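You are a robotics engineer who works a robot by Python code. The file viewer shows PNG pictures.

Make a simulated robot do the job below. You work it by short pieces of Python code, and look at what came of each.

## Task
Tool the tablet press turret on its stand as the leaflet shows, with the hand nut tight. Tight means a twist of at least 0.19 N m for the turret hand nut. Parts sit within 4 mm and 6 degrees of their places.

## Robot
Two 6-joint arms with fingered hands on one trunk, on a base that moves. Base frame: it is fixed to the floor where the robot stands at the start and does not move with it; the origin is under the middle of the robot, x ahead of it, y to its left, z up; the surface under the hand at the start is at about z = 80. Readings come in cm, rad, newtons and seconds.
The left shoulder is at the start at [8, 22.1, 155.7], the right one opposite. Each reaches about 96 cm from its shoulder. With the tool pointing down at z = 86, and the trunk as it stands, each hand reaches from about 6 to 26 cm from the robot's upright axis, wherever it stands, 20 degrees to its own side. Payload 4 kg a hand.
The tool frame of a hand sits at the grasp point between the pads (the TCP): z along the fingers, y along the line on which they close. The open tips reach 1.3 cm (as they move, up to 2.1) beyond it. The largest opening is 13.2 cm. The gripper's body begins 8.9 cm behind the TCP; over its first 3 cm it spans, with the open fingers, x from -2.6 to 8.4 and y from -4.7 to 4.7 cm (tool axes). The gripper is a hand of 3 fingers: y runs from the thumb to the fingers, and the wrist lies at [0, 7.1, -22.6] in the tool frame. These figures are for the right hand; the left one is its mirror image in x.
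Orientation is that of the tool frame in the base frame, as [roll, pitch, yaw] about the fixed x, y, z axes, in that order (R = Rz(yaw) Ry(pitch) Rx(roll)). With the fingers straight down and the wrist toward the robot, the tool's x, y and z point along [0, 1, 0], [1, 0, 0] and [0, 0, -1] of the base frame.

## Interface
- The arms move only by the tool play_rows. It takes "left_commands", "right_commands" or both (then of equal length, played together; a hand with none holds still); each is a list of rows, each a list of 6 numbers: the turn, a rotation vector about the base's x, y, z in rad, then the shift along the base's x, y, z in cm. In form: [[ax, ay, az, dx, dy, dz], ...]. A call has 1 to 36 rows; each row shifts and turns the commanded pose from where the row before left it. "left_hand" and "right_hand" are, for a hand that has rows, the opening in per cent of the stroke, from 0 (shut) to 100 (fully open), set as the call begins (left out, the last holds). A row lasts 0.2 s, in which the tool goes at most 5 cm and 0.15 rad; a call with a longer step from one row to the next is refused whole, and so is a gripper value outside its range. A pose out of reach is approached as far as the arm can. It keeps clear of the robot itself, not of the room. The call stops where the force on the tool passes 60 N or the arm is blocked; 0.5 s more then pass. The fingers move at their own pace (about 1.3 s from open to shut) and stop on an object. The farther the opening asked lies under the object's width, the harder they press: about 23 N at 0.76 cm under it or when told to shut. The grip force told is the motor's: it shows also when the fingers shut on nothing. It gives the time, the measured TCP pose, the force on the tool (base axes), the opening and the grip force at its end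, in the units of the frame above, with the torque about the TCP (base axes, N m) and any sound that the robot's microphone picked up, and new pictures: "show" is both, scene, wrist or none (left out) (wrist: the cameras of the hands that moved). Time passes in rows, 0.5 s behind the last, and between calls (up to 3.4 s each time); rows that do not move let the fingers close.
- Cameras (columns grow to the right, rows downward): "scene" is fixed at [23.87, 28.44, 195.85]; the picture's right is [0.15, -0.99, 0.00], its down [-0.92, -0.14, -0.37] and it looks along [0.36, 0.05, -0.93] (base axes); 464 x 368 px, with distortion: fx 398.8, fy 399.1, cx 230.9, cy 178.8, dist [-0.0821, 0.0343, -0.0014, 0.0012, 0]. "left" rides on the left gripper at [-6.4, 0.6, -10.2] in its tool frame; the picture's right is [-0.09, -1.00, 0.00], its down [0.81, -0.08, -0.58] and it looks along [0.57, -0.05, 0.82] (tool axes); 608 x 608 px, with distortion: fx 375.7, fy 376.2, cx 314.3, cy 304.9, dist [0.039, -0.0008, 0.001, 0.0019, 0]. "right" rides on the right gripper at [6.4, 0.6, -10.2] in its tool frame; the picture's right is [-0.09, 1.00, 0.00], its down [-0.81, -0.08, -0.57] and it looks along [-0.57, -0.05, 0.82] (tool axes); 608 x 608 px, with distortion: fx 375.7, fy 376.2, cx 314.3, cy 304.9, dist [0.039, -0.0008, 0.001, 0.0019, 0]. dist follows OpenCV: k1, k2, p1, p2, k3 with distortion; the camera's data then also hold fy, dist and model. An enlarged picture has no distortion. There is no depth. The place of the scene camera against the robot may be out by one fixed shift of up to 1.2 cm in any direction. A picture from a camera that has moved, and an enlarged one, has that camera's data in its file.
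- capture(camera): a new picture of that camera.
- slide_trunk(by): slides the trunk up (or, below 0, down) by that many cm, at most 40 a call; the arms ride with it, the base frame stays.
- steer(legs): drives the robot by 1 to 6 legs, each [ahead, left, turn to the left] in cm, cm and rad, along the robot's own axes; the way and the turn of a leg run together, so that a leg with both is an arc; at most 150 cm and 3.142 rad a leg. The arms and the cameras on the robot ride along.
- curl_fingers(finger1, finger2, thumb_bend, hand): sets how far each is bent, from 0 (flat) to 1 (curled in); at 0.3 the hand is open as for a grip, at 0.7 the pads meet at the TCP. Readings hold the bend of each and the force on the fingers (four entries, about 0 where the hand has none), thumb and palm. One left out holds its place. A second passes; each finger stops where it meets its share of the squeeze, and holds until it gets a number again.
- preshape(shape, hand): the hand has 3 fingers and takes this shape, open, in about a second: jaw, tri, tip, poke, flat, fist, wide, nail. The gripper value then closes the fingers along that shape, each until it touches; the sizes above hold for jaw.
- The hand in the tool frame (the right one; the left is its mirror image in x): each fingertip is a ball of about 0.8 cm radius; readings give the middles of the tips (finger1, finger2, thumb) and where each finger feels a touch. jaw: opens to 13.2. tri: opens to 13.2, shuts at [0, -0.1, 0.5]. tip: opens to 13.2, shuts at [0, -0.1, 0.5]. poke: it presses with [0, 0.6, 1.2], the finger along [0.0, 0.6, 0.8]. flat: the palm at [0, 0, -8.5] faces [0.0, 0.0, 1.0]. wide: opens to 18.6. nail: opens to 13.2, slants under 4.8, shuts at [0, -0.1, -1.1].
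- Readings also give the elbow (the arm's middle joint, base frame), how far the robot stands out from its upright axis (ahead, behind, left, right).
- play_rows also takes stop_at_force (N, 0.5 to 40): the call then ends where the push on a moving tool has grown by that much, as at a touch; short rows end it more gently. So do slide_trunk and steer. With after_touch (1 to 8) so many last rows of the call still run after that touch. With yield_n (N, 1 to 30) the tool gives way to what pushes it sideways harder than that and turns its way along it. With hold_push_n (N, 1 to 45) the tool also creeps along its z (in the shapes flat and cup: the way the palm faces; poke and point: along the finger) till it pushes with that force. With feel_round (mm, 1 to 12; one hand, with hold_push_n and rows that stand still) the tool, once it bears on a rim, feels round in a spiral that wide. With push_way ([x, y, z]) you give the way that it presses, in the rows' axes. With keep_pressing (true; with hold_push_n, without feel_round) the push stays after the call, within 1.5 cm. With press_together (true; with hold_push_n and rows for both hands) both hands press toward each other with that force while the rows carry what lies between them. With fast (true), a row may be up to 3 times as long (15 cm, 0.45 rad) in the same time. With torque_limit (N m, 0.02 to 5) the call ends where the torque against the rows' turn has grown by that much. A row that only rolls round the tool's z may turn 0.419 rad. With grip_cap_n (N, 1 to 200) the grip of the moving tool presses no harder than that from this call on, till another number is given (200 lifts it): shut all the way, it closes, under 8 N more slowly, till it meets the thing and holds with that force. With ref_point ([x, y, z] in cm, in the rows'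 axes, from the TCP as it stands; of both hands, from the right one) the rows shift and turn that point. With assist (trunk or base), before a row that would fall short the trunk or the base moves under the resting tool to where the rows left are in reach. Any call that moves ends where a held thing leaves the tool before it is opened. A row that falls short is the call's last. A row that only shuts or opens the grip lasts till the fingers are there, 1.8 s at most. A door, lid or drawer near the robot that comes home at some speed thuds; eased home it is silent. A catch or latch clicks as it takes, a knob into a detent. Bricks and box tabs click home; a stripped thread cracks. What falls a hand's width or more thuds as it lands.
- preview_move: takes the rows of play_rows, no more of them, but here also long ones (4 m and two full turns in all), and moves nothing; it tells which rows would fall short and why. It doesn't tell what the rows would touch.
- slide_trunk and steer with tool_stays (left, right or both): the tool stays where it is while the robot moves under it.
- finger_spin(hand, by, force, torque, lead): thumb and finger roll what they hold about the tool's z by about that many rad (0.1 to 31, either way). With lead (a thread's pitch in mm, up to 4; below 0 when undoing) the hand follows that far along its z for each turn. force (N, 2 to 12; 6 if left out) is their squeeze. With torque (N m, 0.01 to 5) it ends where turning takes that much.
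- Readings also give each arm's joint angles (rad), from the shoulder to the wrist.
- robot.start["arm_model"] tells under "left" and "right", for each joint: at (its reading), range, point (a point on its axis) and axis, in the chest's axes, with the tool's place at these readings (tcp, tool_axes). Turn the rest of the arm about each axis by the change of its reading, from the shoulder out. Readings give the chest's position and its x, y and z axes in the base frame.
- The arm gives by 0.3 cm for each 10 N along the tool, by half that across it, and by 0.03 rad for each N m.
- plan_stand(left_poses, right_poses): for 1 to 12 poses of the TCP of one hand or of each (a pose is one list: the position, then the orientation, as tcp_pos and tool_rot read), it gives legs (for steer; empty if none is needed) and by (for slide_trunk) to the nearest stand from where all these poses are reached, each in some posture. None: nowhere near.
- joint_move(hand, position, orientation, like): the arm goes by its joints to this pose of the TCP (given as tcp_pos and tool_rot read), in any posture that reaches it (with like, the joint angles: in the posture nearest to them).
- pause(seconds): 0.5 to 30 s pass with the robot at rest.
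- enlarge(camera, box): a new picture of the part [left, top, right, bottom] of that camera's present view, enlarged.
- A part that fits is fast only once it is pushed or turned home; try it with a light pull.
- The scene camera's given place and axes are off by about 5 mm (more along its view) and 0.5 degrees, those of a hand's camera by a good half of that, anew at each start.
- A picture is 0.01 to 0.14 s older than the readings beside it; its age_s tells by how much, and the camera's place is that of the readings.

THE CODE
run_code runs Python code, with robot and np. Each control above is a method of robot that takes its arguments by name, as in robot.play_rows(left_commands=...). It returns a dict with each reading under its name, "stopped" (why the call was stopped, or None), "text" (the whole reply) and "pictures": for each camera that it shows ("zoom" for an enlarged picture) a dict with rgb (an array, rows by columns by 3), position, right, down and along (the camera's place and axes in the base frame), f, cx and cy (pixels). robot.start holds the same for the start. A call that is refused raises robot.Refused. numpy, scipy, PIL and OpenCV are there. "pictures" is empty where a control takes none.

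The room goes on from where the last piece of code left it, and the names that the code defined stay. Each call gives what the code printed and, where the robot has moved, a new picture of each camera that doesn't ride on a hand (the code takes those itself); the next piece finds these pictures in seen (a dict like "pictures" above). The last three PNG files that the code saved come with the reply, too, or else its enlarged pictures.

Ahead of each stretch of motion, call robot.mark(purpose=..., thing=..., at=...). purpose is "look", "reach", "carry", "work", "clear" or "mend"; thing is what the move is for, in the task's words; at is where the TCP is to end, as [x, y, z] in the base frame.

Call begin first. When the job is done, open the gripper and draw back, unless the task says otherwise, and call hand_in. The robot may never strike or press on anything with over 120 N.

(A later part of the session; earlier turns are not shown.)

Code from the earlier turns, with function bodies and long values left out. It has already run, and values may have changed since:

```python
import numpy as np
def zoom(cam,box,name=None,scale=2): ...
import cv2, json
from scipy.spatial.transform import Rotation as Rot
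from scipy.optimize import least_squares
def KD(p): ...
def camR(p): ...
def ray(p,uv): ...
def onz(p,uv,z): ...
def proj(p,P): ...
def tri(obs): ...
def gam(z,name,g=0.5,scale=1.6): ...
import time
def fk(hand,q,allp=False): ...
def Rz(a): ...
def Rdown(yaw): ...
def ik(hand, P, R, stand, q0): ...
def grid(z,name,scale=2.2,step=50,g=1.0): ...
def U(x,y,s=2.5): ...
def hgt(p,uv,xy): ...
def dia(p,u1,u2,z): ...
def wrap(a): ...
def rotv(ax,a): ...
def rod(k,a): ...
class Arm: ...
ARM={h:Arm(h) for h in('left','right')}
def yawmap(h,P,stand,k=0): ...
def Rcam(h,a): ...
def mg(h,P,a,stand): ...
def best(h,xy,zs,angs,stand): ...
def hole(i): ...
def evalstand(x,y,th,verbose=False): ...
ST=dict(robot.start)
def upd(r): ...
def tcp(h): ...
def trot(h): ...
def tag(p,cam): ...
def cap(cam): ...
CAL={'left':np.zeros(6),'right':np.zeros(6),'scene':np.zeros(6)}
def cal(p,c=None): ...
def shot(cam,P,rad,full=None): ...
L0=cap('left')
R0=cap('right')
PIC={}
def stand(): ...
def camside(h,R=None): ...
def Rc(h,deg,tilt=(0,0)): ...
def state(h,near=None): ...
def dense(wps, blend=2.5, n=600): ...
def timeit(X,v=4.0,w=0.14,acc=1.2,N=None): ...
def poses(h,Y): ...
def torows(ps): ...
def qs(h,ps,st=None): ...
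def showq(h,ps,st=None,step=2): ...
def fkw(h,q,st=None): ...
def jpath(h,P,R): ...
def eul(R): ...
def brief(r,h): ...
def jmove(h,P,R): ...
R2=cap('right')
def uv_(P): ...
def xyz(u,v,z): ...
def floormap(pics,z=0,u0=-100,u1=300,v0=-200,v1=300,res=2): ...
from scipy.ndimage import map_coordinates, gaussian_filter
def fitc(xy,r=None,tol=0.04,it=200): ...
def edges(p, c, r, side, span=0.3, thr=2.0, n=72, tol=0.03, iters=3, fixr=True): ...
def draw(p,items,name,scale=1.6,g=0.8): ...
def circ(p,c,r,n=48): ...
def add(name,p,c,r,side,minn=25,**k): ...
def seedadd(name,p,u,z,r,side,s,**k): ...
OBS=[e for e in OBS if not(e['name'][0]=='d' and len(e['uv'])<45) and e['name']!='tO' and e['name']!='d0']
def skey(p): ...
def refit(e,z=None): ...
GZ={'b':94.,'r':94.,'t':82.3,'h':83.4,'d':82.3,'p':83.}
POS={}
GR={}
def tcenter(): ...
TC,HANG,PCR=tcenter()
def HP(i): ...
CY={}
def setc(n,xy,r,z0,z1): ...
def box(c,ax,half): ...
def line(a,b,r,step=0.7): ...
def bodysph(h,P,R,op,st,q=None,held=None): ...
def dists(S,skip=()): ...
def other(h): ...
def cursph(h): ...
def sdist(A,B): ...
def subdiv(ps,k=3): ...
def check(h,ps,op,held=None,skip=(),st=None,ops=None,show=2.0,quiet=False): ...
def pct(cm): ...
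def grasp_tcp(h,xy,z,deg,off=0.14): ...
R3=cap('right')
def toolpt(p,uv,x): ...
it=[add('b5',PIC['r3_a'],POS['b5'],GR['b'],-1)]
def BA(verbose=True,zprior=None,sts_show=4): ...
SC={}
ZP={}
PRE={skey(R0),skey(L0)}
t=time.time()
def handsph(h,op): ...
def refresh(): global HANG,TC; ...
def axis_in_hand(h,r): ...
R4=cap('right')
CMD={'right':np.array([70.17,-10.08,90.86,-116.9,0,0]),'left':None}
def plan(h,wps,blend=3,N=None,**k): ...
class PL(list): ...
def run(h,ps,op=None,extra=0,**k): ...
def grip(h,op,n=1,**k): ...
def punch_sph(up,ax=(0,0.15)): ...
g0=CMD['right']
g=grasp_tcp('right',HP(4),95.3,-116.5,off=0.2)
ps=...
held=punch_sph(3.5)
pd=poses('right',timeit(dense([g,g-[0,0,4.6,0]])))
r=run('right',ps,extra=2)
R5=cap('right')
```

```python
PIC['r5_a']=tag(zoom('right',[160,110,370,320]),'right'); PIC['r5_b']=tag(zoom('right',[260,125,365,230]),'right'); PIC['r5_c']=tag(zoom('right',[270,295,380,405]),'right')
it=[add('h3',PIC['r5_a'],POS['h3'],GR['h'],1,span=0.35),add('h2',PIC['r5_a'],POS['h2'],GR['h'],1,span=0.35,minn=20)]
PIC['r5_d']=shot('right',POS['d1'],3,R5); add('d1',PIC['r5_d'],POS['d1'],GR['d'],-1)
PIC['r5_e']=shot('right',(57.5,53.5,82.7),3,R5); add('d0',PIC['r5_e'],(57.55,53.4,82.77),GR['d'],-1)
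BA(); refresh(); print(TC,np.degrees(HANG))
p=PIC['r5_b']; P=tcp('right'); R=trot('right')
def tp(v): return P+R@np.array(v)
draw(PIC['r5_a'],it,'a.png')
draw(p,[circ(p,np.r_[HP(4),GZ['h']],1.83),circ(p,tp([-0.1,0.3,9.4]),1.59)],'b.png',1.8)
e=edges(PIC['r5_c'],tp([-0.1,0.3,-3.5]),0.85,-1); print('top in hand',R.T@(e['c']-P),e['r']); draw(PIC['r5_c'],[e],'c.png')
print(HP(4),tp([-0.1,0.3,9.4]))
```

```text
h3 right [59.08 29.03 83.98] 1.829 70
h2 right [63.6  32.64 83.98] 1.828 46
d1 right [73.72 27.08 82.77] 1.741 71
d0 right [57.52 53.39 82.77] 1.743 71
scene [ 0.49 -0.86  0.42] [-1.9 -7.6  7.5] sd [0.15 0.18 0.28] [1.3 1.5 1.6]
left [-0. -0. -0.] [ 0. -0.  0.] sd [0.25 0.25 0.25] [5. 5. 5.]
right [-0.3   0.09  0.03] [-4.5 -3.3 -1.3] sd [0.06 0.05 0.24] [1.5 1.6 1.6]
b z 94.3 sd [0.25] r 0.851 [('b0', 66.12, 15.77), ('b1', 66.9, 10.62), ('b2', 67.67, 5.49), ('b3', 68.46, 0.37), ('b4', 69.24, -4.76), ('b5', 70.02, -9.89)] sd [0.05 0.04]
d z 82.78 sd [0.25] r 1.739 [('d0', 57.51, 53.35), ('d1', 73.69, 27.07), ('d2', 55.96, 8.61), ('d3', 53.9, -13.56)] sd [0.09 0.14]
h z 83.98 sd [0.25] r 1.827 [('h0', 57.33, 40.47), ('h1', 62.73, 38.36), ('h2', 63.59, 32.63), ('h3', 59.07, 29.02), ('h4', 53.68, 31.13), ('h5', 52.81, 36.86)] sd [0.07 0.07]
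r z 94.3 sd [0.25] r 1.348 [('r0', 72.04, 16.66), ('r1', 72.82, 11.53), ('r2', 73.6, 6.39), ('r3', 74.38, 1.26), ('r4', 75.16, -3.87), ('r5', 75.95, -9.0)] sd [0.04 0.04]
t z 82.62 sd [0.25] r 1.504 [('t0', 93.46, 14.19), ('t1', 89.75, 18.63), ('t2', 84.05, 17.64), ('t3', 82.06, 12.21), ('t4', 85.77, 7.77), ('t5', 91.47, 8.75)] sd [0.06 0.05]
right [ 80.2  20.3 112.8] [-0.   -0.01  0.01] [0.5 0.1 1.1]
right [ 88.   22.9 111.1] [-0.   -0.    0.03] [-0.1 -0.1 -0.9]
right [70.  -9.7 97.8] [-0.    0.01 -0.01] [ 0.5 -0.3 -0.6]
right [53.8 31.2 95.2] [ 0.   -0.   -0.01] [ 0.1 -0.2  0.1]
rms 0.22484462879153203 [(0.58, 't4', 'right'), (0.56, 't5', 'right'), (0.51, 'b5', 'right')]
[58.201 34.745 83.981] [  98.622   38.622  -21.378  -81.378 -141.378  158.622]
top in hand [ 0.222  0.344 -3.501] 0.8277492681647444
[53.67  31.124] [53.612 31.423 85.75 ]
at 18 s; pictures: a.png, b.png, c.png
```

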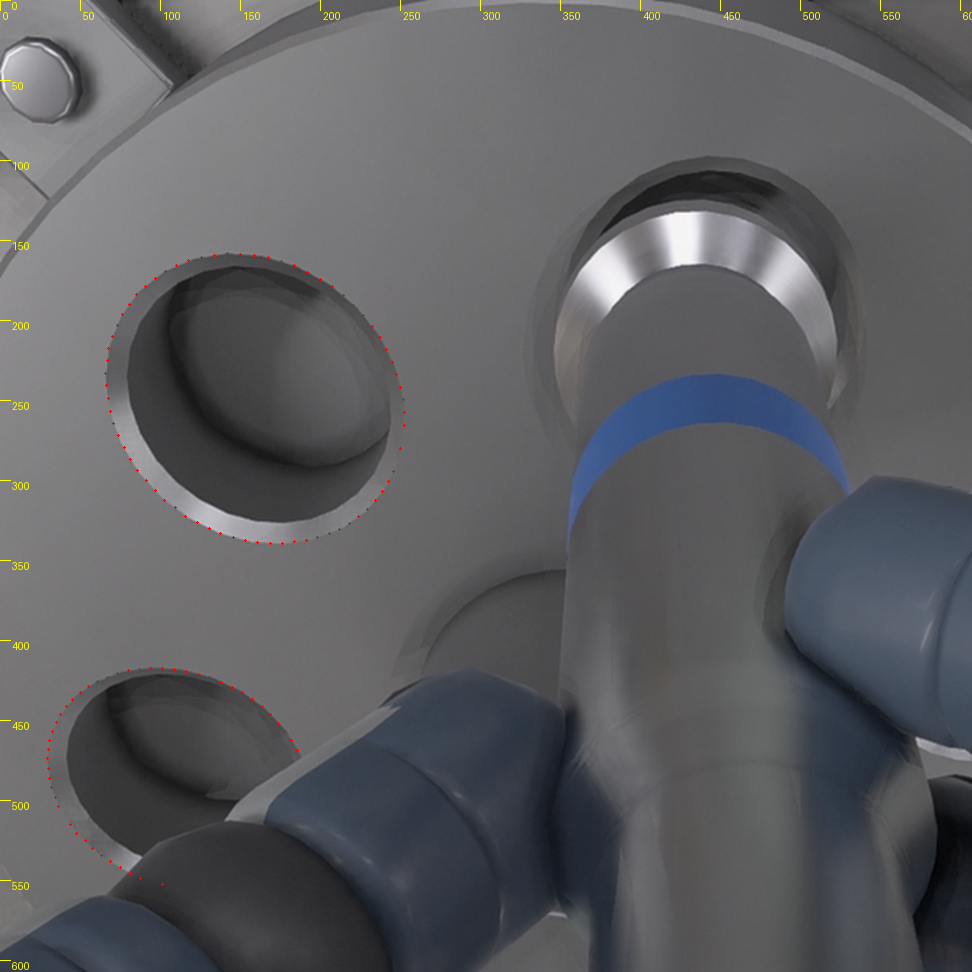

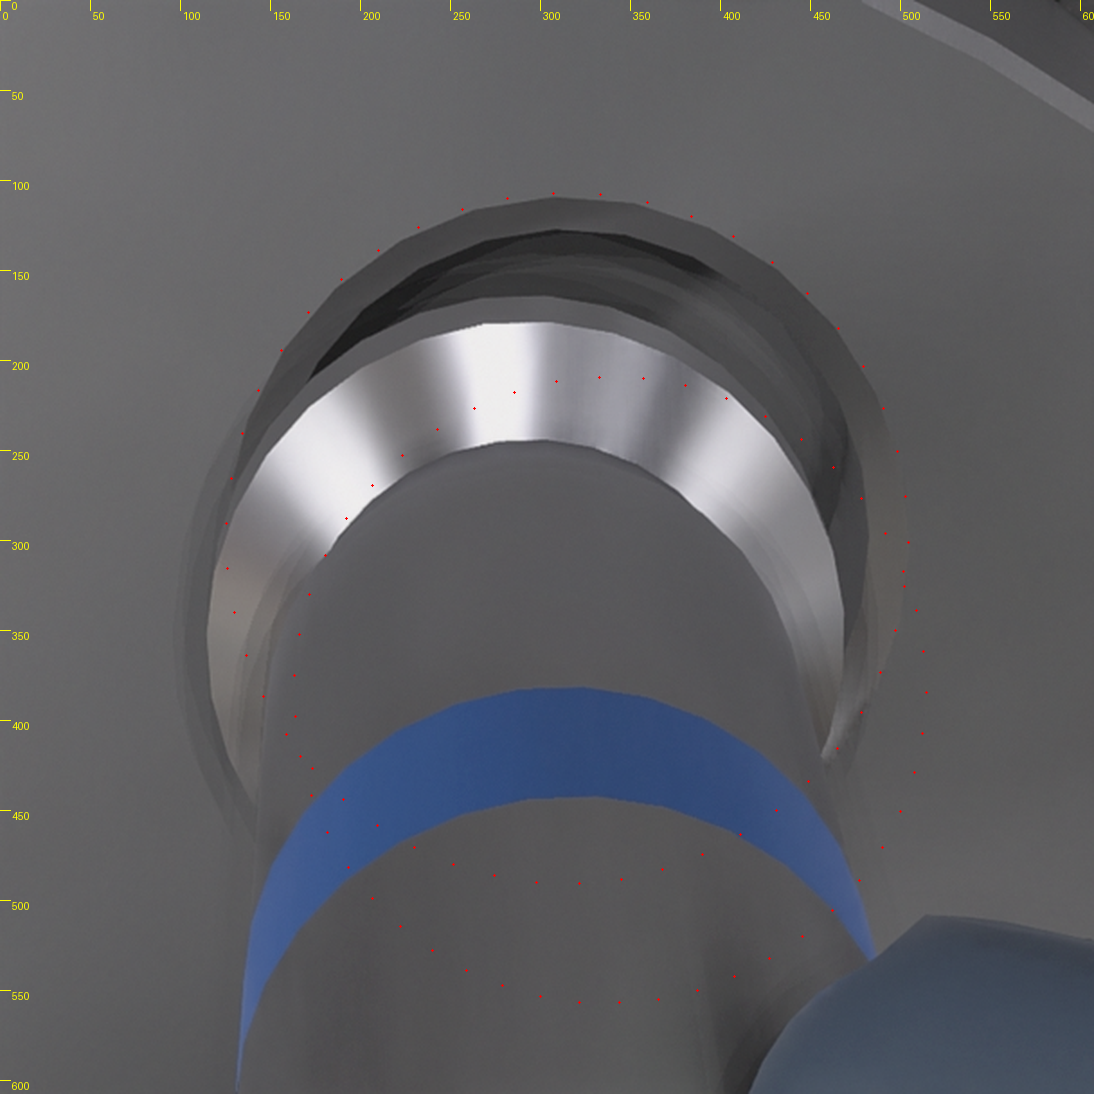

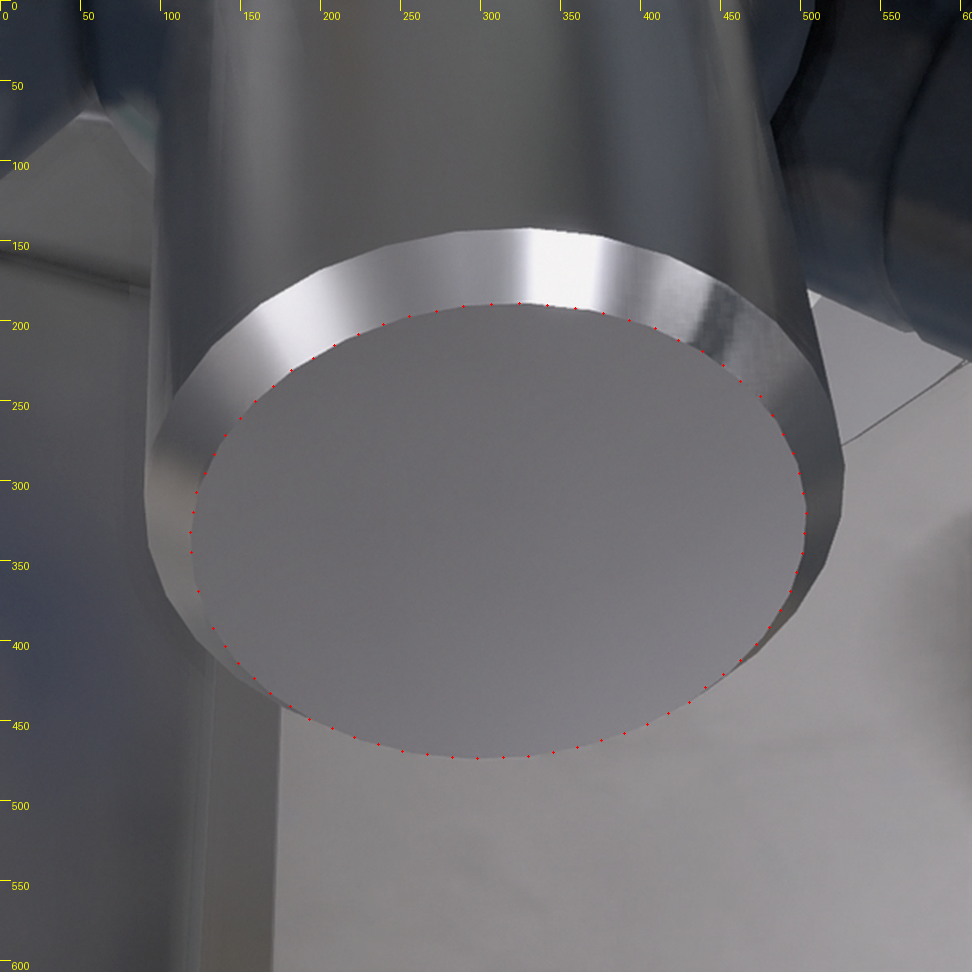

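```python
def bandmask(p,col):
    a=p['rgb'].astype(float)
    return (a[...,2]-a[...,0])/(a.sum(2)+30) if col=='b' else (a[...,0]-a[...,1])/(a.sum(2)+30)
def bandfit(p,c,col='b',r=1.275,width=None,span=1.3,freez=False):
    # c: guess of the band's middle on the axis; returns the lower and upper edge pixels on the side that faces the camera
    q=cal(p); M=gaussian_filter(bandmask(p,col),0.8); d=q['position']-c; a0=np.arctan2(d[1],d[0]); lo=[];hi=[]
    for a in a0+np.linspace(-1.0,1.0,25):
        P=c+r*np.array([np.cos(a),np.sin(a),0]); uv=proj(q,P+np.outer(np.linspace(-span,span,300),[0,0,1]))
        if uv.min()<1 or uv[:,0].max()>M.shape[1]-2 or uv[:,1].max()>M.shape[0]-2: continue
        v=map_coordinates(M,[uv[:,1],uv[:,0]],order=1); k=np.argmax(v); base=np.percentile(v,15); th=(v[k]+base)/2
        if v[k]-base<0.04: continue
        i=k;j=k
        while i>0 and v[i]>th:i-=1
        while j<299 and v[j]>th:j+=1
        if i>0 and j<299: lo.append(uv[i]);hi.append(uv[j])
    return np.array(lo),np.array(hi)
p=PIC['r3_a']; lo,hi=bandfit(p,np.r_[POS['b5'][:2],85.7])
for nm,uv in(('lo',lo),('hi',hi)):
    s=least_squares(lambda x:np.linalg.norm(onz(cal(p),uv,x[0])[:,:2]-POS['b5'][:2],axis=1)-1.275,[85.5],loss='soft_l1',f_scale=0.02); print(nm,len(uv),s.x,GZ['b']-s.x,np.std(s.fun))
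p=PIC['r5_a']; lo,hi=bandfit(p,tp([0.1,0.1,5.3]))
def fitfixed(p,uv,z,r,x0):
    xy=onz(cal(p),uv,z)[:,:2]; s=least_squares(lambda x:np.linalg.norm(xy-x,axis=1)-r,x0[:2],loss='soft_l1',f_scale=0.02); return np.r_[s.x,z],np.median(np.abs(s.fun))
def intool(h,P): return trot(h).T@(np.array(P)-tcp(h))
draw(p,[lo,hi],'a.png')
for s_ in(8.4,8.8,9.2,9.6):
    for uv in (lo,hi):
        c,e=fitfixed(p,uv,P[2]+3.32-s_,1.275,P); print(s_,intool('right',c),round(e,3),end='  ')
    print()
p=PIC['r5_b']; uv=np.array([U(*u,1.8) for u in[(207,640),(232,515),(310,405),(400,350),(490,323),(620,332),(720,385),(800,475),(843,610)]])
for z in(9.2,9.5,9.8):
    c,e=fitfixed(p,uv,P[2]-z,1.5875,P); print(c,intool('right',c),e)
```

```text
lo 3 [85.751] [8.55] 0.004941532464052737
hi 3 [86.953] [7.349] 0.004834157181668503
8.4 [ 0.093 -0.009  5.08 ] 0.0  8.4 [-0.311 -0.01   5.081] 0.0  
8.8 [-0.046 -0.047  5.48 ] 0.0  8.8 [-0.465 -0.052  5.481] 0.0  
9.2 [-0.186 -0.085  5.88 ] 0.0  9.2 [-0.618 -0.094  5.881] 0.0  
9.6 [-0.325 -0.122  6.281] 0.0  9.6 [-0.772 -0.136  6.282] 0.0  
[53.8   30.943 85.95 ] [ 0.243 -0.084  9.199] 0.004171925264544907
[53.837 30.996 85.65 ] [ 0.18  -0.093  9.5  ] 0.0058890408102909575
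[53.871 31.053 85.35 ] [ 0.115 -0.098  9.8  ] 0.012128838212300597
at 18 s; pictures: a.png
```

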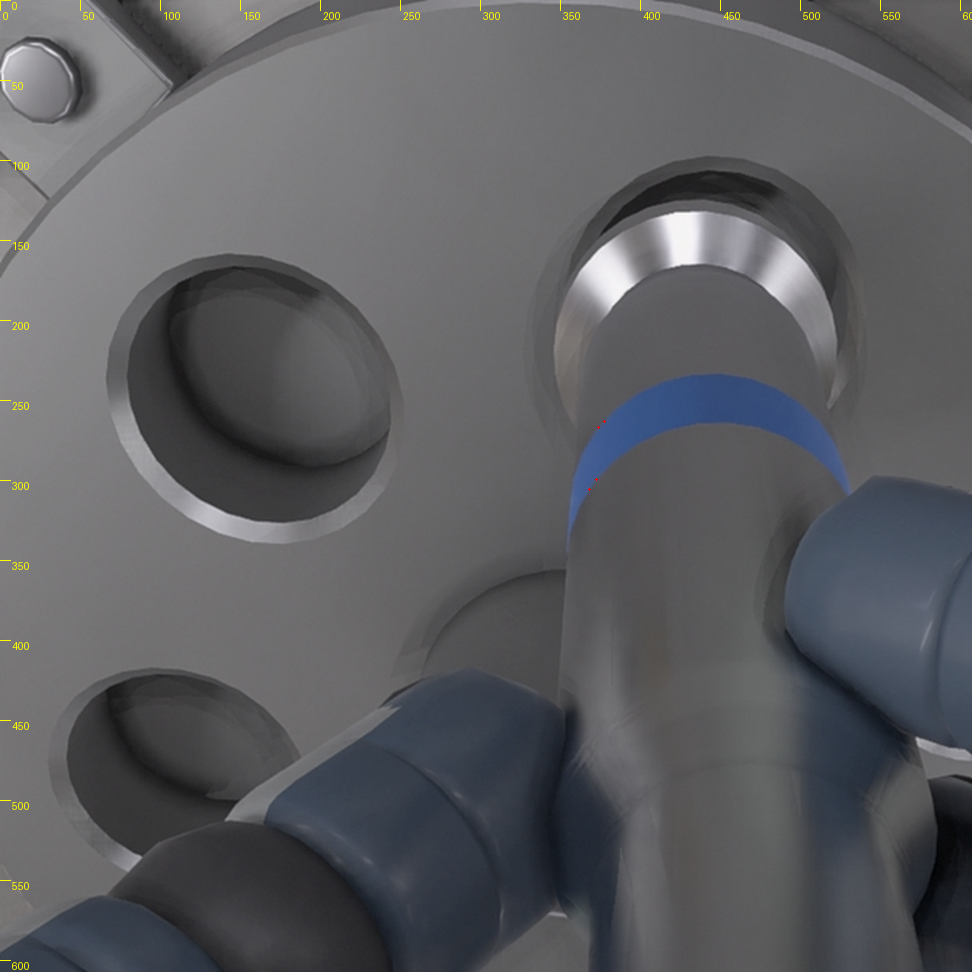

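```python
def freecircle(p,uv,r,c0):
    s=least_squares(lambda x:(np.linalg.norm(onz(cal(p),uv,x[2])[:,:2]-x[:2],axis=1)-r),c0,loss='soft_l1',f_scale=0.02); return s.x
def held_blue(h,up,ax=(0,0.2),name=None,full=None):
    P=tcp(h);R=trot(h); full=full or cap(h)
    c=P+R@[*ax,-up]; pt=shot(h,c,1.5,full); e=edges(pt,c,0.85,-1,span=0.45,fixr=False); e=edges(pt,e['c'],e['r'],-1,span=0.1,fixr=False,thr=1.0)
    top=freecircle(pt,e['uv'],0.849,e['c'])
    c=top-[0,0,7.95]; pb=shot(h,c,2.3,full); lo,hi=bandfit(pb,c,span=2.2)
    a,ea=fitfixed(pb,lo,top[2]-8.55,1.275,c); b,eb=fitfixed(pb,hi,top[2]-7.35,1.275,c); m=(a+b)/2
    head=top+(m-top)*13.0/7.95
    if name: draw(pb,[lo,hi,circ(pb,top+(m-top)*12.65/7.95,1.5875)],name)
    print('top',np.round(intool(h,top),2),'band',np.round(intool(h,a),2),np.round(intool(h,b),2),len(lo),round(ea,3),round(eb,3),'head',np.round(intool(h,head),2),'world',np.round(head,2))
    return top,head
top,head=held_blue('right',3.4,name='a.png',full=R5); print(HP(4)-head[:2])
```

```text
top [ 0.06  0.34 -3.33] band [0.1  0.06 5.22] [0.07 0.1  4.02] 21 0.003 0.002 head [ 0.1  -0.08  9.67] world [53.86 31.07 85.48]
[-0.188  0.052]
at 18 s; pictures: a.png
```

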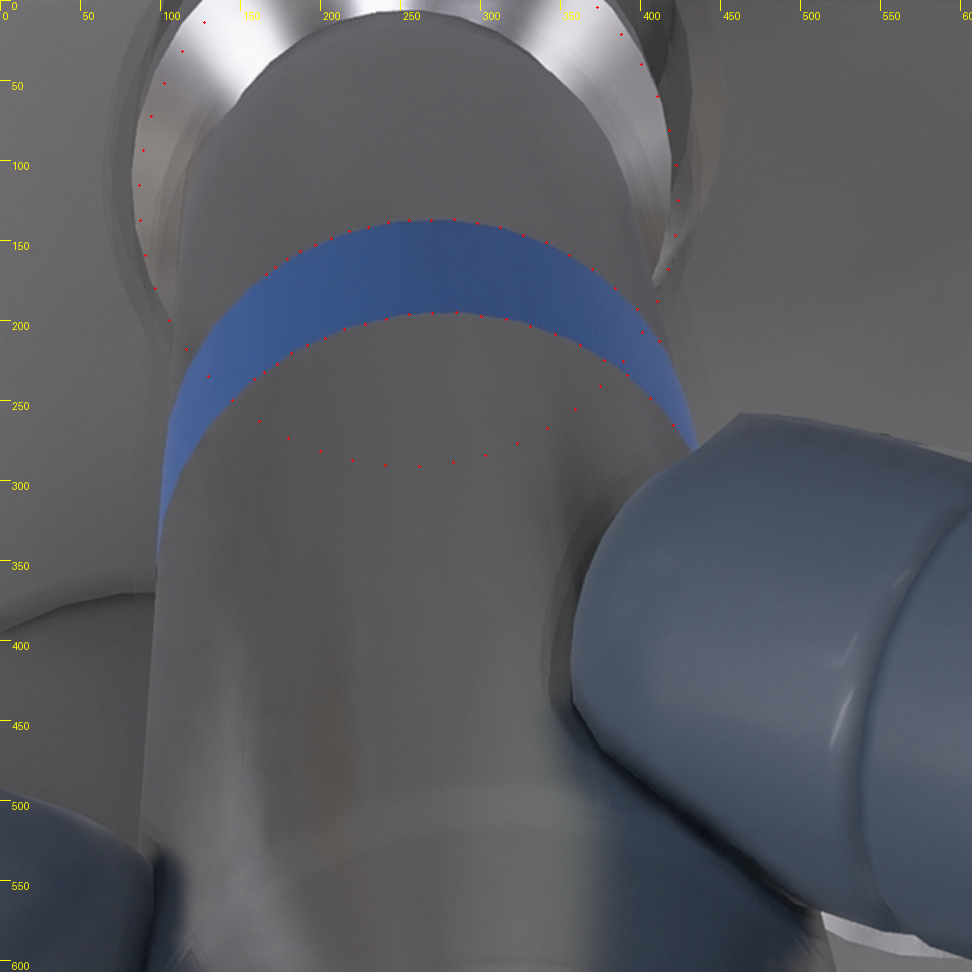

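```python
def seq(h,pts):
    Y=np.array([CMD[h]]+[np.r_[p,CMD[h][len(p):]] for p in pts]); ps=PL(poses(h,Y)); ps.Y=Y; return ps
def lower(h,dxy,steps,force=5,nxy=2,**k):
    c=CMD[h]; z=c[2]-np.cumsum(steps); pts=[np.r_[c[:2]+np.array(dxy)*min(1,(i+1)/nxy),zz] for i,zz in enumerate(z)]
    return run(h,seq(h,pts),stop_at_force=force,**k)
r=lower('right',(-0.16,0.10),[.2,.3,.3,.3,.3,.4,.5,.5,.5,.3,.2,.15,.15,.15,.15,.15,.15,.15])
print(r['right_fingertips'],r['right_finger forces'])
R6=cap('right'); grid(R6,'a.png',1.4,g=0.8)
```

```text
t 21.4 stop stopped in row 13 (right hand): the force on the tool changed by as much as was asked; the commanded pose now lies on the row's line, as far along as the tool got right tcp [53.82, 31.22, 91.69] cam -116.9 z-axis [-0.001  0.003 -1.   ] F [0.6, 0.3, -3.0] T [-0.02, 0.0, -0.03] open 1.65 grip 22.2 q [-0.89, 0.253, 0.0, 1.265, -0.698, -1.485, -1.581] chest 155.26
  >> right joints allow a turn about the tool's z of: [1.222, -1.222]
  >> stopped in row 13 (right hand): the force on the tool changed by as much as was asked; the commanded pose now lies on the row's line, as far along as the tool got
[[1.19, 1.44, 0.44], [-1.22, 1.76, 0.47], [-0.08, -1.52, 0.26]] [12.6, 13.6, 0.0, 0.0, 21.5, 0.1]
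at 21 s; pictures: scene, a.png
```

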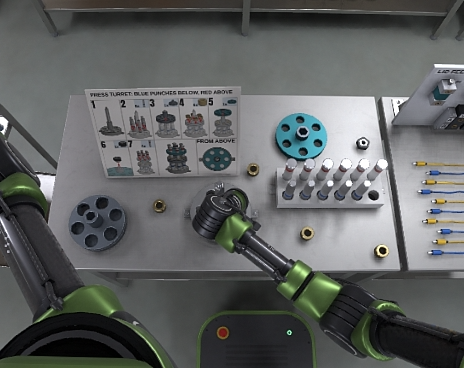

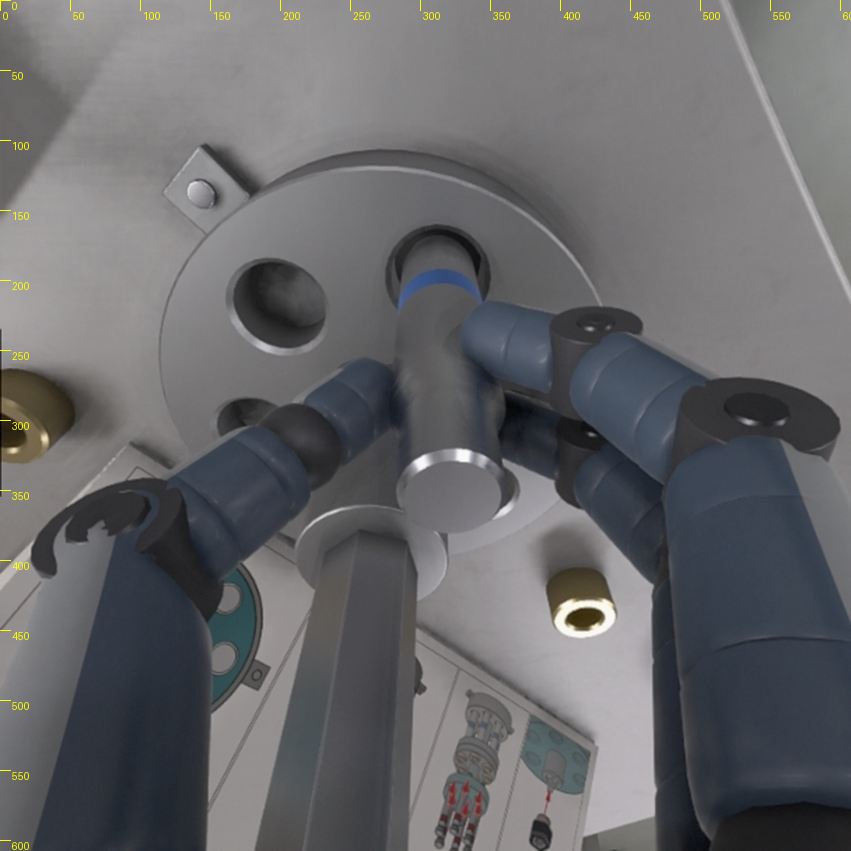

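```python
p=PIC['r5_a']; uv=np.array([U(*u,1.6) for u in[(166,320),(175,375),(200,415),(250,452),(310,466),(360,455),(385,437)]])
s=least_squares(lambda x:np.linalg.norm(onz(cal(p),uv,x[0])[:,:2]-HP(3),axis=1)-x[1],[81,1.63]); print('floor',s.x,s.fun)
uv=np.array([U(*u,1.6) for u in[(127,375),(140,440),(200,502),(275,522),(350,498),(390,410),(350,318),(235,266),(155,298)]])
s=least_squares(lambda x:np.linalg.norm(onz(cal(p),uv,x[0])[:,:2]-HP(3),axis=1)-x[1],[83.8,1.63]); print('bore top',s.x,s.fun)
top,head=held_blue('right',3.4,full=R6); print(top,HP(4)-head[:2])
PIC['r6_a']=tag(zoom('right',[160,130,370,340]),'right'); grid(PIC['r6_a'],'a.png',1.6,g=0.55)
```

```text
floor [81.652  1.691] [-0.016  0.006  0.006 -0.008 -0.001  0.01   0.003]
bore top [83.835  1.629] [-0.023  0.021  0.01  -0.018 -0.005  0.008 -0.007  0.002  0.012]
top [ 0.03  0.24 -3.37] band [-0.    0.06  5.18] [-0.02  0.09  3.98] 23 0.003 0.002 head [-0.04 -0.04  9.63] world [53.86 31.26 82.06]
[53.592 31.296 95.06 ] [-0.195 -0.135]
at 21 s; pictures: a.png
```

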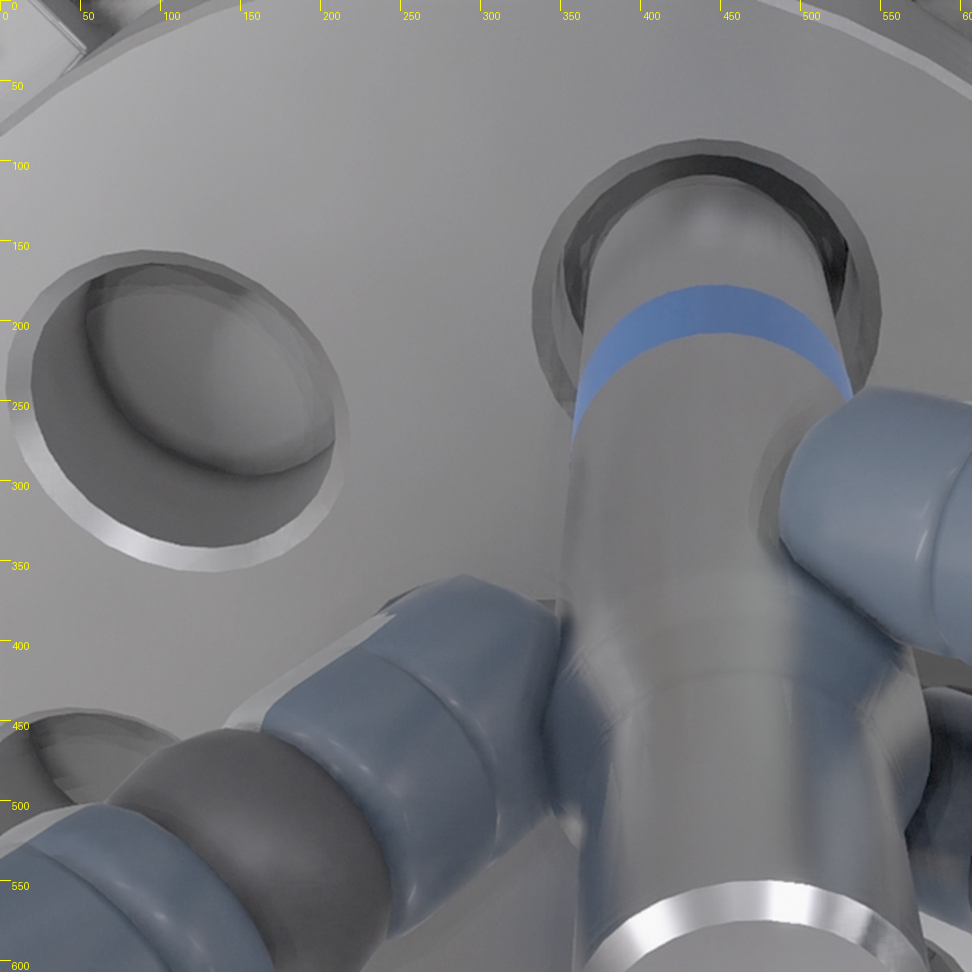

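```python
e=edges(PIC['r6_a'],POS['h3'],GR['h'],1,span=0.4,thr=1.0); print(e['c']-POS['h3'],e['r'],len(e['uv']))
e=edges(PIC['r6_a'],POS['h4'],GR['h'],1,span=0.4,thr=1.0); print(e['c']-POS['h4'],e['r'],len(e['uv']))
print(R6['tcp'],R6['position'],R6['Rt'].T@(R6['position']-R6['tcp']),R5['Rt'].T@(R5['position']-R5['tcp']))
for k in range(3):
    r=robot.capture(camera='right'); print({k:v for k,v in r['pictures']['right'].items() if k in('position','along','age_s')}, list(r.keys()))
print(fkw('right',np.array(ST['right_joint angles']))[0],tcp('right'),fkw('right',np.array([-0.888, 0.239, 0.0, 1.384, -0.696, -1.566, -1.651]))[0],R5['tcp'])
```

```text
[0.141 0.044 0.   ] 1.8313881873272635 63
[0.135 0.037 0.   ] 1.8278369060941517 49
[53.82 31.22 91.69] [ 50.39  25.53 101.88] [  6.606   0.503 -10.202] [  6.668   0.51  -10.213]
{'position': array([ 50.39,  25.53, 101.88]), 'along': array([ 0.307,  0.489, -0.816]), 'age_s': 0.04} ['stopped', 'text', 'taken', 'pictures']
{'position': array([ 50.39,  25.53, 101.88]), 'along': array([ 0.307,  0.489, -0.816]), 'age_s': 0.04} ['stopped', 'text', 'taken', 'pictures']
{'position': array([ 50.39,  25.53, 101.88]), 'along': array([ 0.307,  0.489, -0.816]), 'age_s': 0.04} ['stopped', 'text', 'taken', 'pictures']
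[53.867 31.244 91.538] [53.82 31.22 91.69] [53.885 31.051 94.955] [53.83 31.18 95.15]
at 21 s; pictures: none, as the robot has not moved
```

```python
def hold(ps,n):
    Y=np.r_[[ps.Y[0]]*n,ps.Y]; o=PL([ps[0]]*n+list(ps)); o.Y=Y; return o
def join(*pl):
    o=PL(list(pl[0])); Y=[pl[0].Y]
    for p in pl[1:]: o+=list(p)[1:]; Y.append(p.Y[1:])
    o.Y=np.concatenate(Y); return o
def timeit(X,v=4.0,w=0.14,acc=1.2,N=None,vf=None,v0=0.0):
    # speed along the path: limited by v, w, an optional limit vf(pose), the bend of the path, and acc (cm per row per row)
    d=np.diff(X,axis=0); lin=np.linalg.norm(d[:,:3],axis=1); ang=np.hypot(np.radians(d[:,3]),np.linalg.norm(d[:,4:],axis=1)); ds=np.maximum(lin,ang*v/w)+1e-9; s=np.r_[0,np.cumsum(ds)]
    lim=np.full(len(X),float(v))
    if vf: lim=np.minimum(lim,[vf(x) for x in X])
    T=d[:,:3]/ds[:,None]; kap=np.linalg.norm(np.diff(T,axis=0),axis=1)/ds[1:]; lim[1:-1]=np.minimum(lim[1:-1],np.maximum(0.8,np.sqrt(1.3*acc/(kap+1e-6))))
    lim[0]=0.15+v0; lim[-1]=0.15
    for i in range(1,len(X)): lim[i]=min(lim[i],np.sqrt(lim[i-1]**2+2*acc*ds[i-1]))
    for i in range(len(X)-2,-1,-1): lim[i]=min(lim[i],np.sqrt(lim[i+1]**2+2*acc*ds[i]))
    t=np.r_[0,np.cumsum(ds/((lim[1:]+lim[:-1])/2))]; n=max(int(np.ceil(t[-1])),N or 1); u=np.linspace(0,t[-1],n+1)
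    return np.array([np.interp(u,t,X[:,k]) for k in range(6)]).T
setc('P4',HP(4),1.27,80,95.0)
CMD['right']=np.array([53.69,31.14,91.75,-116.6,0,0]); g0=CMD['right']
g=grasp_tcp('right',POS['b4'],91.0,-117,off=0.15)
ps=hold(plan('right',[g0[:4]+[-0.2,-0.2,6.0,0],g0[:4]+[0,-5,7,0],g+[0,0,7.5,0],g],blend=3,vf=lambda x:1.8 if x[2]<96 else 4),2); check('right',ps,4.3)
robot.mark(purpose='reach',thing='blue lower punch',at=list(g[:3]))
r=run('right',ps,op=4.3)
R7=cap('right'); grid(R7,'a.png',1.2,g=0.8); e=edges(shot('right',POS['b4'],1.5,R7),POS['b4'],0.85,-1,fixr=False); print(e['c'],e['r'],intool('right',e['c']))
S=cap('scene'); PIC['s']=shot('scene',np.r_[TC[:2],90],11,S); draw(PIC['s'],[circ(PIC['s'],np.r_[HP(4),95],.85)],'b.png',2)
```

```text
right rows 22 joint margin 0.37 at 7.0 elbow min 1.27 max joint step 0.1 near: {'r5': (0.16, 22.0), 'hex': (0.6, 0.0), 'P4': (0.84, 4.0), 'b3': (0.93, 19.3), 'b4': (0.95, 22.0), 'r4': (0.97, 20.7), 'stud': (1.42, 0.0)}
t 27.1 stop None right tcp [69.39, -4.68, 91.06] cam -116.9 z-axis [-0.001  0.003 -1.   ] F [0.0, -0.1, -1.1] T [0.0, -0.01, 0.02] open 4.36 grip 0.1 q [0.03, 0.049, 0.0, 1.503, -0.438, -0.988, -2.414] chest 155.38
  >> right joints allow a turn about the tool's z of: [1.92, -0.349]
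   err [0.017 0.151 0.06  0.117 0.003 0.001]
[69.216 -4.778 94.301] 0.8344550006582642 [ 0.16   0.116 -3.241]
at 27 s; pictures: scene, a.png, b.png
```

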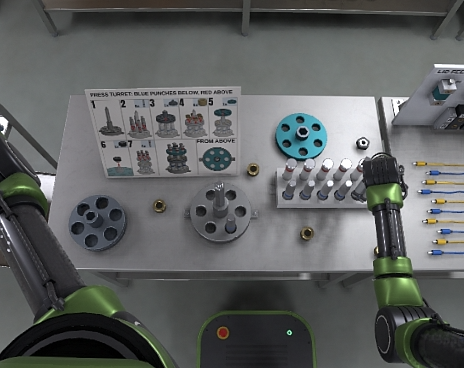

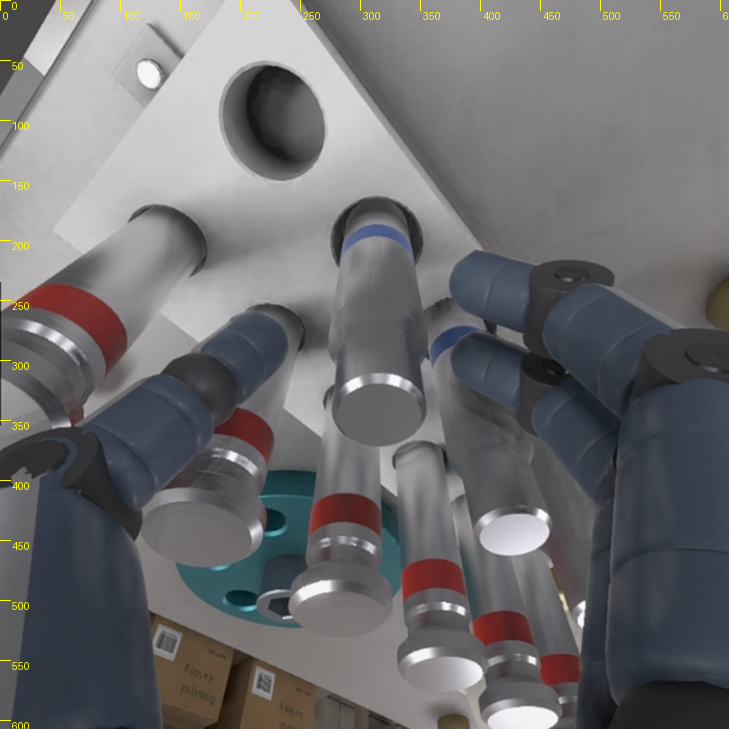

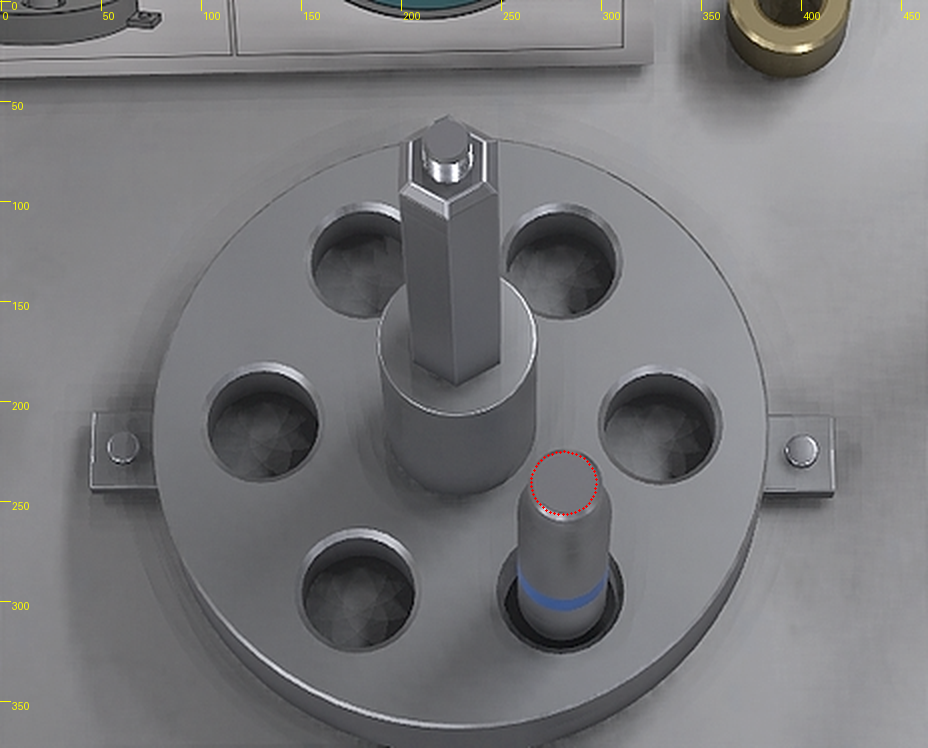

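```python
CY.pop('P4'); 
def setP(i): setc('P%d'%i,HP(i),1.27,80,92.6); setc('Pt%d'%i,HP(i),0.97,92,95.0)
setP(4)
def setB(i): setc('b%d'%i,POS['b%d'%i],1.27,80,91.9); setc('bt%d'%i,POS['b%d'%i],0.97,91,94.3)
for i in range(4): setB(i)
CY.pop('b4')
def probe(h,xy,z,deg,op,st=None,skip=(),off=0.15):
    st=st or stand(); g=grasp_tcp(h,xy,z,deg,off); R=Rc(h,deg); q=qs(h,[(g[:3],R)],st)[0]; d=dists(bodysph(h,g[:3],R,op,st,q),skip); d=sorted(d.items(),key=lambda t:t[1])[:2]
    return '%4d m%.2f '%(deg,ARM[h].margin(q))+' '.join('%s %.2f'%t for t in d)
for deg in range(-112,-50,6): print(probe('right',HP(3),91.7,deg,3.2),' | ',probe('right',HP(3),94.0,deg,2.6))
sv=dict(CY)
for i in range(6): setP(i)
for i in(1,2,0,5):
    print('hole',i)
    for th in(-34,-27,-20,-10,0,10,20,27,34): print(probe('left',HP(i),94.0,np.degrees(HANG[i])+th,2.6,skip=('P%d'%i,'Pt%d'%i)),'| z100',probe('left',HP(i),100,np.degrees(HANG[i])+th,2.6)[5:11],'| z107',probe('left',HP(i),107,np.degrees(HANG[i])+th,2.6)[5:11])
CY.clear();CY.update(sv)
```

```text
-112 m0.65 Pt4 -0.34 P4 0.19  |  -112 m0.60 Pt4 0.53 hex 0.89
-106 m0.72 Pt4 -0.57 P4 -0.02  |  -106 m0.66 Pt4 0.34 hex 0.74
-100 m0.78 Pt4 -0.83 P4 -0.20  |  -100 m0.72 Pt4 0.17 hex 0.38
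 -94 m0.84 Pt4 -0.84 P4 -0.28  |   -94 m0.78 hex 0.06 Pt4 0.12
 -88 m0.86 Pt4 -0.59 P4 -0.22  |   -88 m0.82 hex -0.18 Pt4 0.17
 -82 m0.74 hex -0.31 Pt4 -0.19  |   -82 m0.70 hex -0.31 Pt4 0.34
 -76 m0.62 hex -0.30 P4 0.20  |   -76 m0.58 hex -0.30 stud 0.52
 -70 m0.49 hex -0.16 P4 0.53  |   -70 m0.46 hex -0.16 stud 0.66
 -64 m0.35 hex 0.08 P4 0.89  |   -64 m0.32 hex 0.08 stud 0.90
 -58 m0.20 hex 0.41 stud 1.23  |   -58 m0.18 hex 0.41 stud 1.23
 -52 m0.04 hex 0.77 stud 1.59  |   -52 m0.03 hex 0.77 stud 1.59
hole 1
   4 m0.35 Pt2 0.05 hex 0.71 | z100 m0.22  | z107 m0.07 
  11 m0.42 Pt2 0.04 hex 0.62 | z100 m0.29  | z107 m0.14 
  18 m0.50 Pt2 0.19 hex 0.22 | z100 m0.36  | z107 m0.21 
  28 m0.60 hex -0.21 stud 0.61 | z100 m0.47  | z107 m0.31 
  38 m0.71 hex -0.31 Pt0 0.36 | z100 m0.57  | z107 m0.40 
  48 m0.81 hex -0.05 Pt0 0.13 | z100 m0.66  | z107 m0.49 
  58 m0.62 Pt0 0.20 hex 0.46 | z100 m0.54  | z107 m0.45 
  65 m0.47 Pt0 0.43 hex 0.90 | z100 m0.40  | z107 m0.33 
  72 m0.32 Pt0 0.39 hex 0.79 | z100 m0.26  | z107 m0.21 
hole 2
 -55 m-0.07 Pt3 0.05 hex 0.71 | z100 m-0.23 | z107 m-0.39
 -48 m-0.02 Pt3 0.04 hex 0.62 | z100 m-0.18 | z107 m-0.34
 -41 m0.02 Pt3 0.19 hex 0.22 | z100 m-0.13 | z107 m-0.28
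 -31 m0.10 hex -0.21 stud 0.61 | z100 m-0.05 | z107 m-0.19
 -21 m0.18 hex -0.31 Pt1 0.36 | z100 m0.04  | z107 m-0.10
 -11 m0.27 hex -0.05 Pt1 0.13 | z100 m0.14  | z107 m-0.00
  -1 m0.37 Pt1 0.20 hex 0.46 | z100 m0.24  | z107 m0.10 
   5 m0.44 Pt1 0.43 hex 0.90 | z100 m0.31  | z107 m0.17 
  12 m0.52 Pt1 0.39 hex 0.79 | z100 m0.38  | z107 m0.23 
hole 0
  64 m0.57 Pt1 0.05 hex 0.71 | z100 m0.49  | z107 m0.41 
  71 m0.42 Pt1 0.04 hex 0.62 | z100 m0.35  | z107 m0.29 
  78 m0.26 Pt1 0.19 hex 0.22 | z100 m0.21  | z107 m0.16 
  88 m0.01 hex -0.21 stud 0.61 | z100 m-0.01 | z107 m-0.03
  98 m-0.03 hex -0.31 Pt5 0.36 | z100 m-0.05 | z107 m-0.06
 108 m0.22 hex -0.05 Pt5 0.13 | z100 m0.17  | z107 m0.13 
 118 m0.45 Pt5 0.20 hex 0.46 | z100 m0.38  | z107 m0.31 
 125 m0.59 Pt5 0.43 hex 0.90 | z100 m0.52  | z107 m0.43 
 132 m0.73 Pt5 0.39 hex 0.79 | z100 m0.64  | z107 m0.50 
hole 5
 124 m0.70 Pt0 0.05 hex 0.71 | z100 m0.54  | z107 m0.38 
 131 m0.72 Pt0 0.04 hex 0.62 | z100 m0.56  | z107 m0.39 
 138 m0.71 Pt0 0.19 hex 0.22 | z100 m0.56  | z107 m0.38 
 148 m0.59 hex -0.21 stud 0.61 | z100 m0.45  | z107 m0.29 
 158 m0.48 hex -0.31 Pt4 0.36 | z100 m0.34  | z107 m0.18 
 168 m0.37 hex -0.05 Pt4 0.13 | z100 m0.23  | z107 m0.08 
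 178 m0.26 Pt4 0.20 hex 0.46 | z100 m0.12  | z107 m-0.03
 185 m0.18 Pt4 0.43 hex 0.90 | z100 m0.05  | z107 m-0.10
 192 m0.11 Pt4 0.39 hex 0.79 | z100 m-0.02 | z107 m-0.17
at 27 s; pictures: none, as the robot has not moved
```

```python
def safe(h,ps,op,tol=0.1,mtol=0.08,**k):
    m,d=check(h,ps,op,**k)
    if not(m>mtol and d>tol): raise RuntimeError('path not clear %.2f %.2f'%(m,d))
g0=CMD['right']; g=grasp_tcp('right',HP(3),95.3,-60,off=0.0)
ps=plan('right',[g0[:4]+[0,0,6.0,0],np.r_[xyz(60,-8,97.2),-108],np.r_[g[:2]+[0.8,-5],97,-66],g],blend=2.5,v=3.5,acc=1.0,vf=lambda x:1.8 if x[2]<95.5 else 4)
safe('right',ps,1.8,held=punch_sph(3.3),skip=('rack','bench')); print(np.round(ps.Y[:9,:4],2))
r=grip('right',0)
robot.mark(purpose='carry',thing='blue lower punch',at=[g[0],g[1],91.7])
r=run('right',ps); print(r['right_fingertips'],r['right_finger forces'])
F=cap('right'); grid(F,'a.png',1.3,g=0.8)
def hole_shift(h,F,idx,name=None):
    out=[]
    for i in idx:
        try: p=shot(h,np.r_[HP(i),GZ['h']],2.4,F)
        except Exception as ex: continue
        e=edges(p,np.r_[HP(i),GZ['h']],GR['h'],1,span=0.4,thr=1.0)
        if e and len(e['uv'])>=24: out.append((i,e['c'][:2]-HP(i),len(e['uv']),e)); print('hole',i,np.round(out[-1][1],2),round(e['r'],3),len(e['uv']))
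        if name and i==idx[0]: draw(p,[e],name,1.3)
    return out
top,head=held_blue('right',3.3,full=F); hs=hole_shift('right',F,[3,2,1],'b.png'); print(HP(3)-head[:2])
```

```text
right rows 19 joint margin 0.22 at 19.0 elbow min 1.51 max joint step 0.08 near: {'r5': (0.43, 0.0), 'hex': (0.73, 19.0), 'b3': (0.83, 0.0), 'r4': (0.98, 0.0), 'base': (1.04, 19.0), 'bt3': (1.13, 0.0), 'stud': (1.24, 19.0), 'Pt4': (1.72, 19.0)}
[[  69.37   -4.83   91.   -117.  ]
 [  69.37   -4.83   91.61 -117.  ]
 [  69.37   -4.83   93.1  -117.  ]
 [  69.35   -4.82   94.83 -116.98]
 [  69.07   -4.63   96.34 -116.69]
 [  68.07   -3.98   96.96 -115.68]
 [  66.2    -2.74   97.07 -113.77]
 [  63.63   -1.05   97.13 -111.15]
 [  61.52    0.47   97.18 -108.77]]
t 28.7 stop None right tcp [69.31, -4.71, 90.77] cam -116.9 z-axis [-0.001  0.003 -1.   ] F [-1.4, 0.4, -0.2] T [0.0, 0.09, 0.0] open 2.0 grip 15.7 q [0.03, 0.051, 0.0, 1.499, -0.438, -0.984, -2.414] chest 155.38
  >> right joints allow a turn about the tool's z of: [1.92, -0.349]
   tips [[1.23, 1.75, 0.49], [-1.26, 1.39, 0.51], [0.01, -1.56, 0.27]] ff [7.4, 7.0, 0.0, 0.0, 13.2, 0.1] meanF [-0.2, 0.28, -0.01]
t 33.2 stop None right tcp [59.17, 29.15, 95.27] cam -60.0 z-axis [ 0.001  0.002 -1.   ] F [0.4, -0.2, -5.1] T [0.03, -0.01, 0.01] open 1.87 grip 22.8 q [-0.675, 0.134, 0.0, 1.525, -0.23, -0.991, -2.78] chest 155.35
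  >> right joints allow a turn about the tool's z of: [2.094, -0.175]
   err [ 0.099  0.14  -0.03   0.011  0.002 -0.001]
[[1.19, 1.58, 0.53], [-1.26, 1.39, 0.51], [0.01, -1.56, 0.27]] [11.3, 11.0, 0.0, 0.0, 19.1, 0.0]
top [ 0.04  0.52 -3.27] band [-0.07  0.25  5.29] [-0.08  0.29  4.09] 21 0.002 0.002 head [-0.14  0.11  9.74] world [59.01 29.24 85.53]
hole 3 [-0.06  0.29] 1.846 43
hole 2 [-0.07  0.26] 1.826 72
hole 1 [-0.06  0.24] 1.823 39
[ 0.06  -0.225]
at 33 s; pictures: scene, a.png, b.png
```

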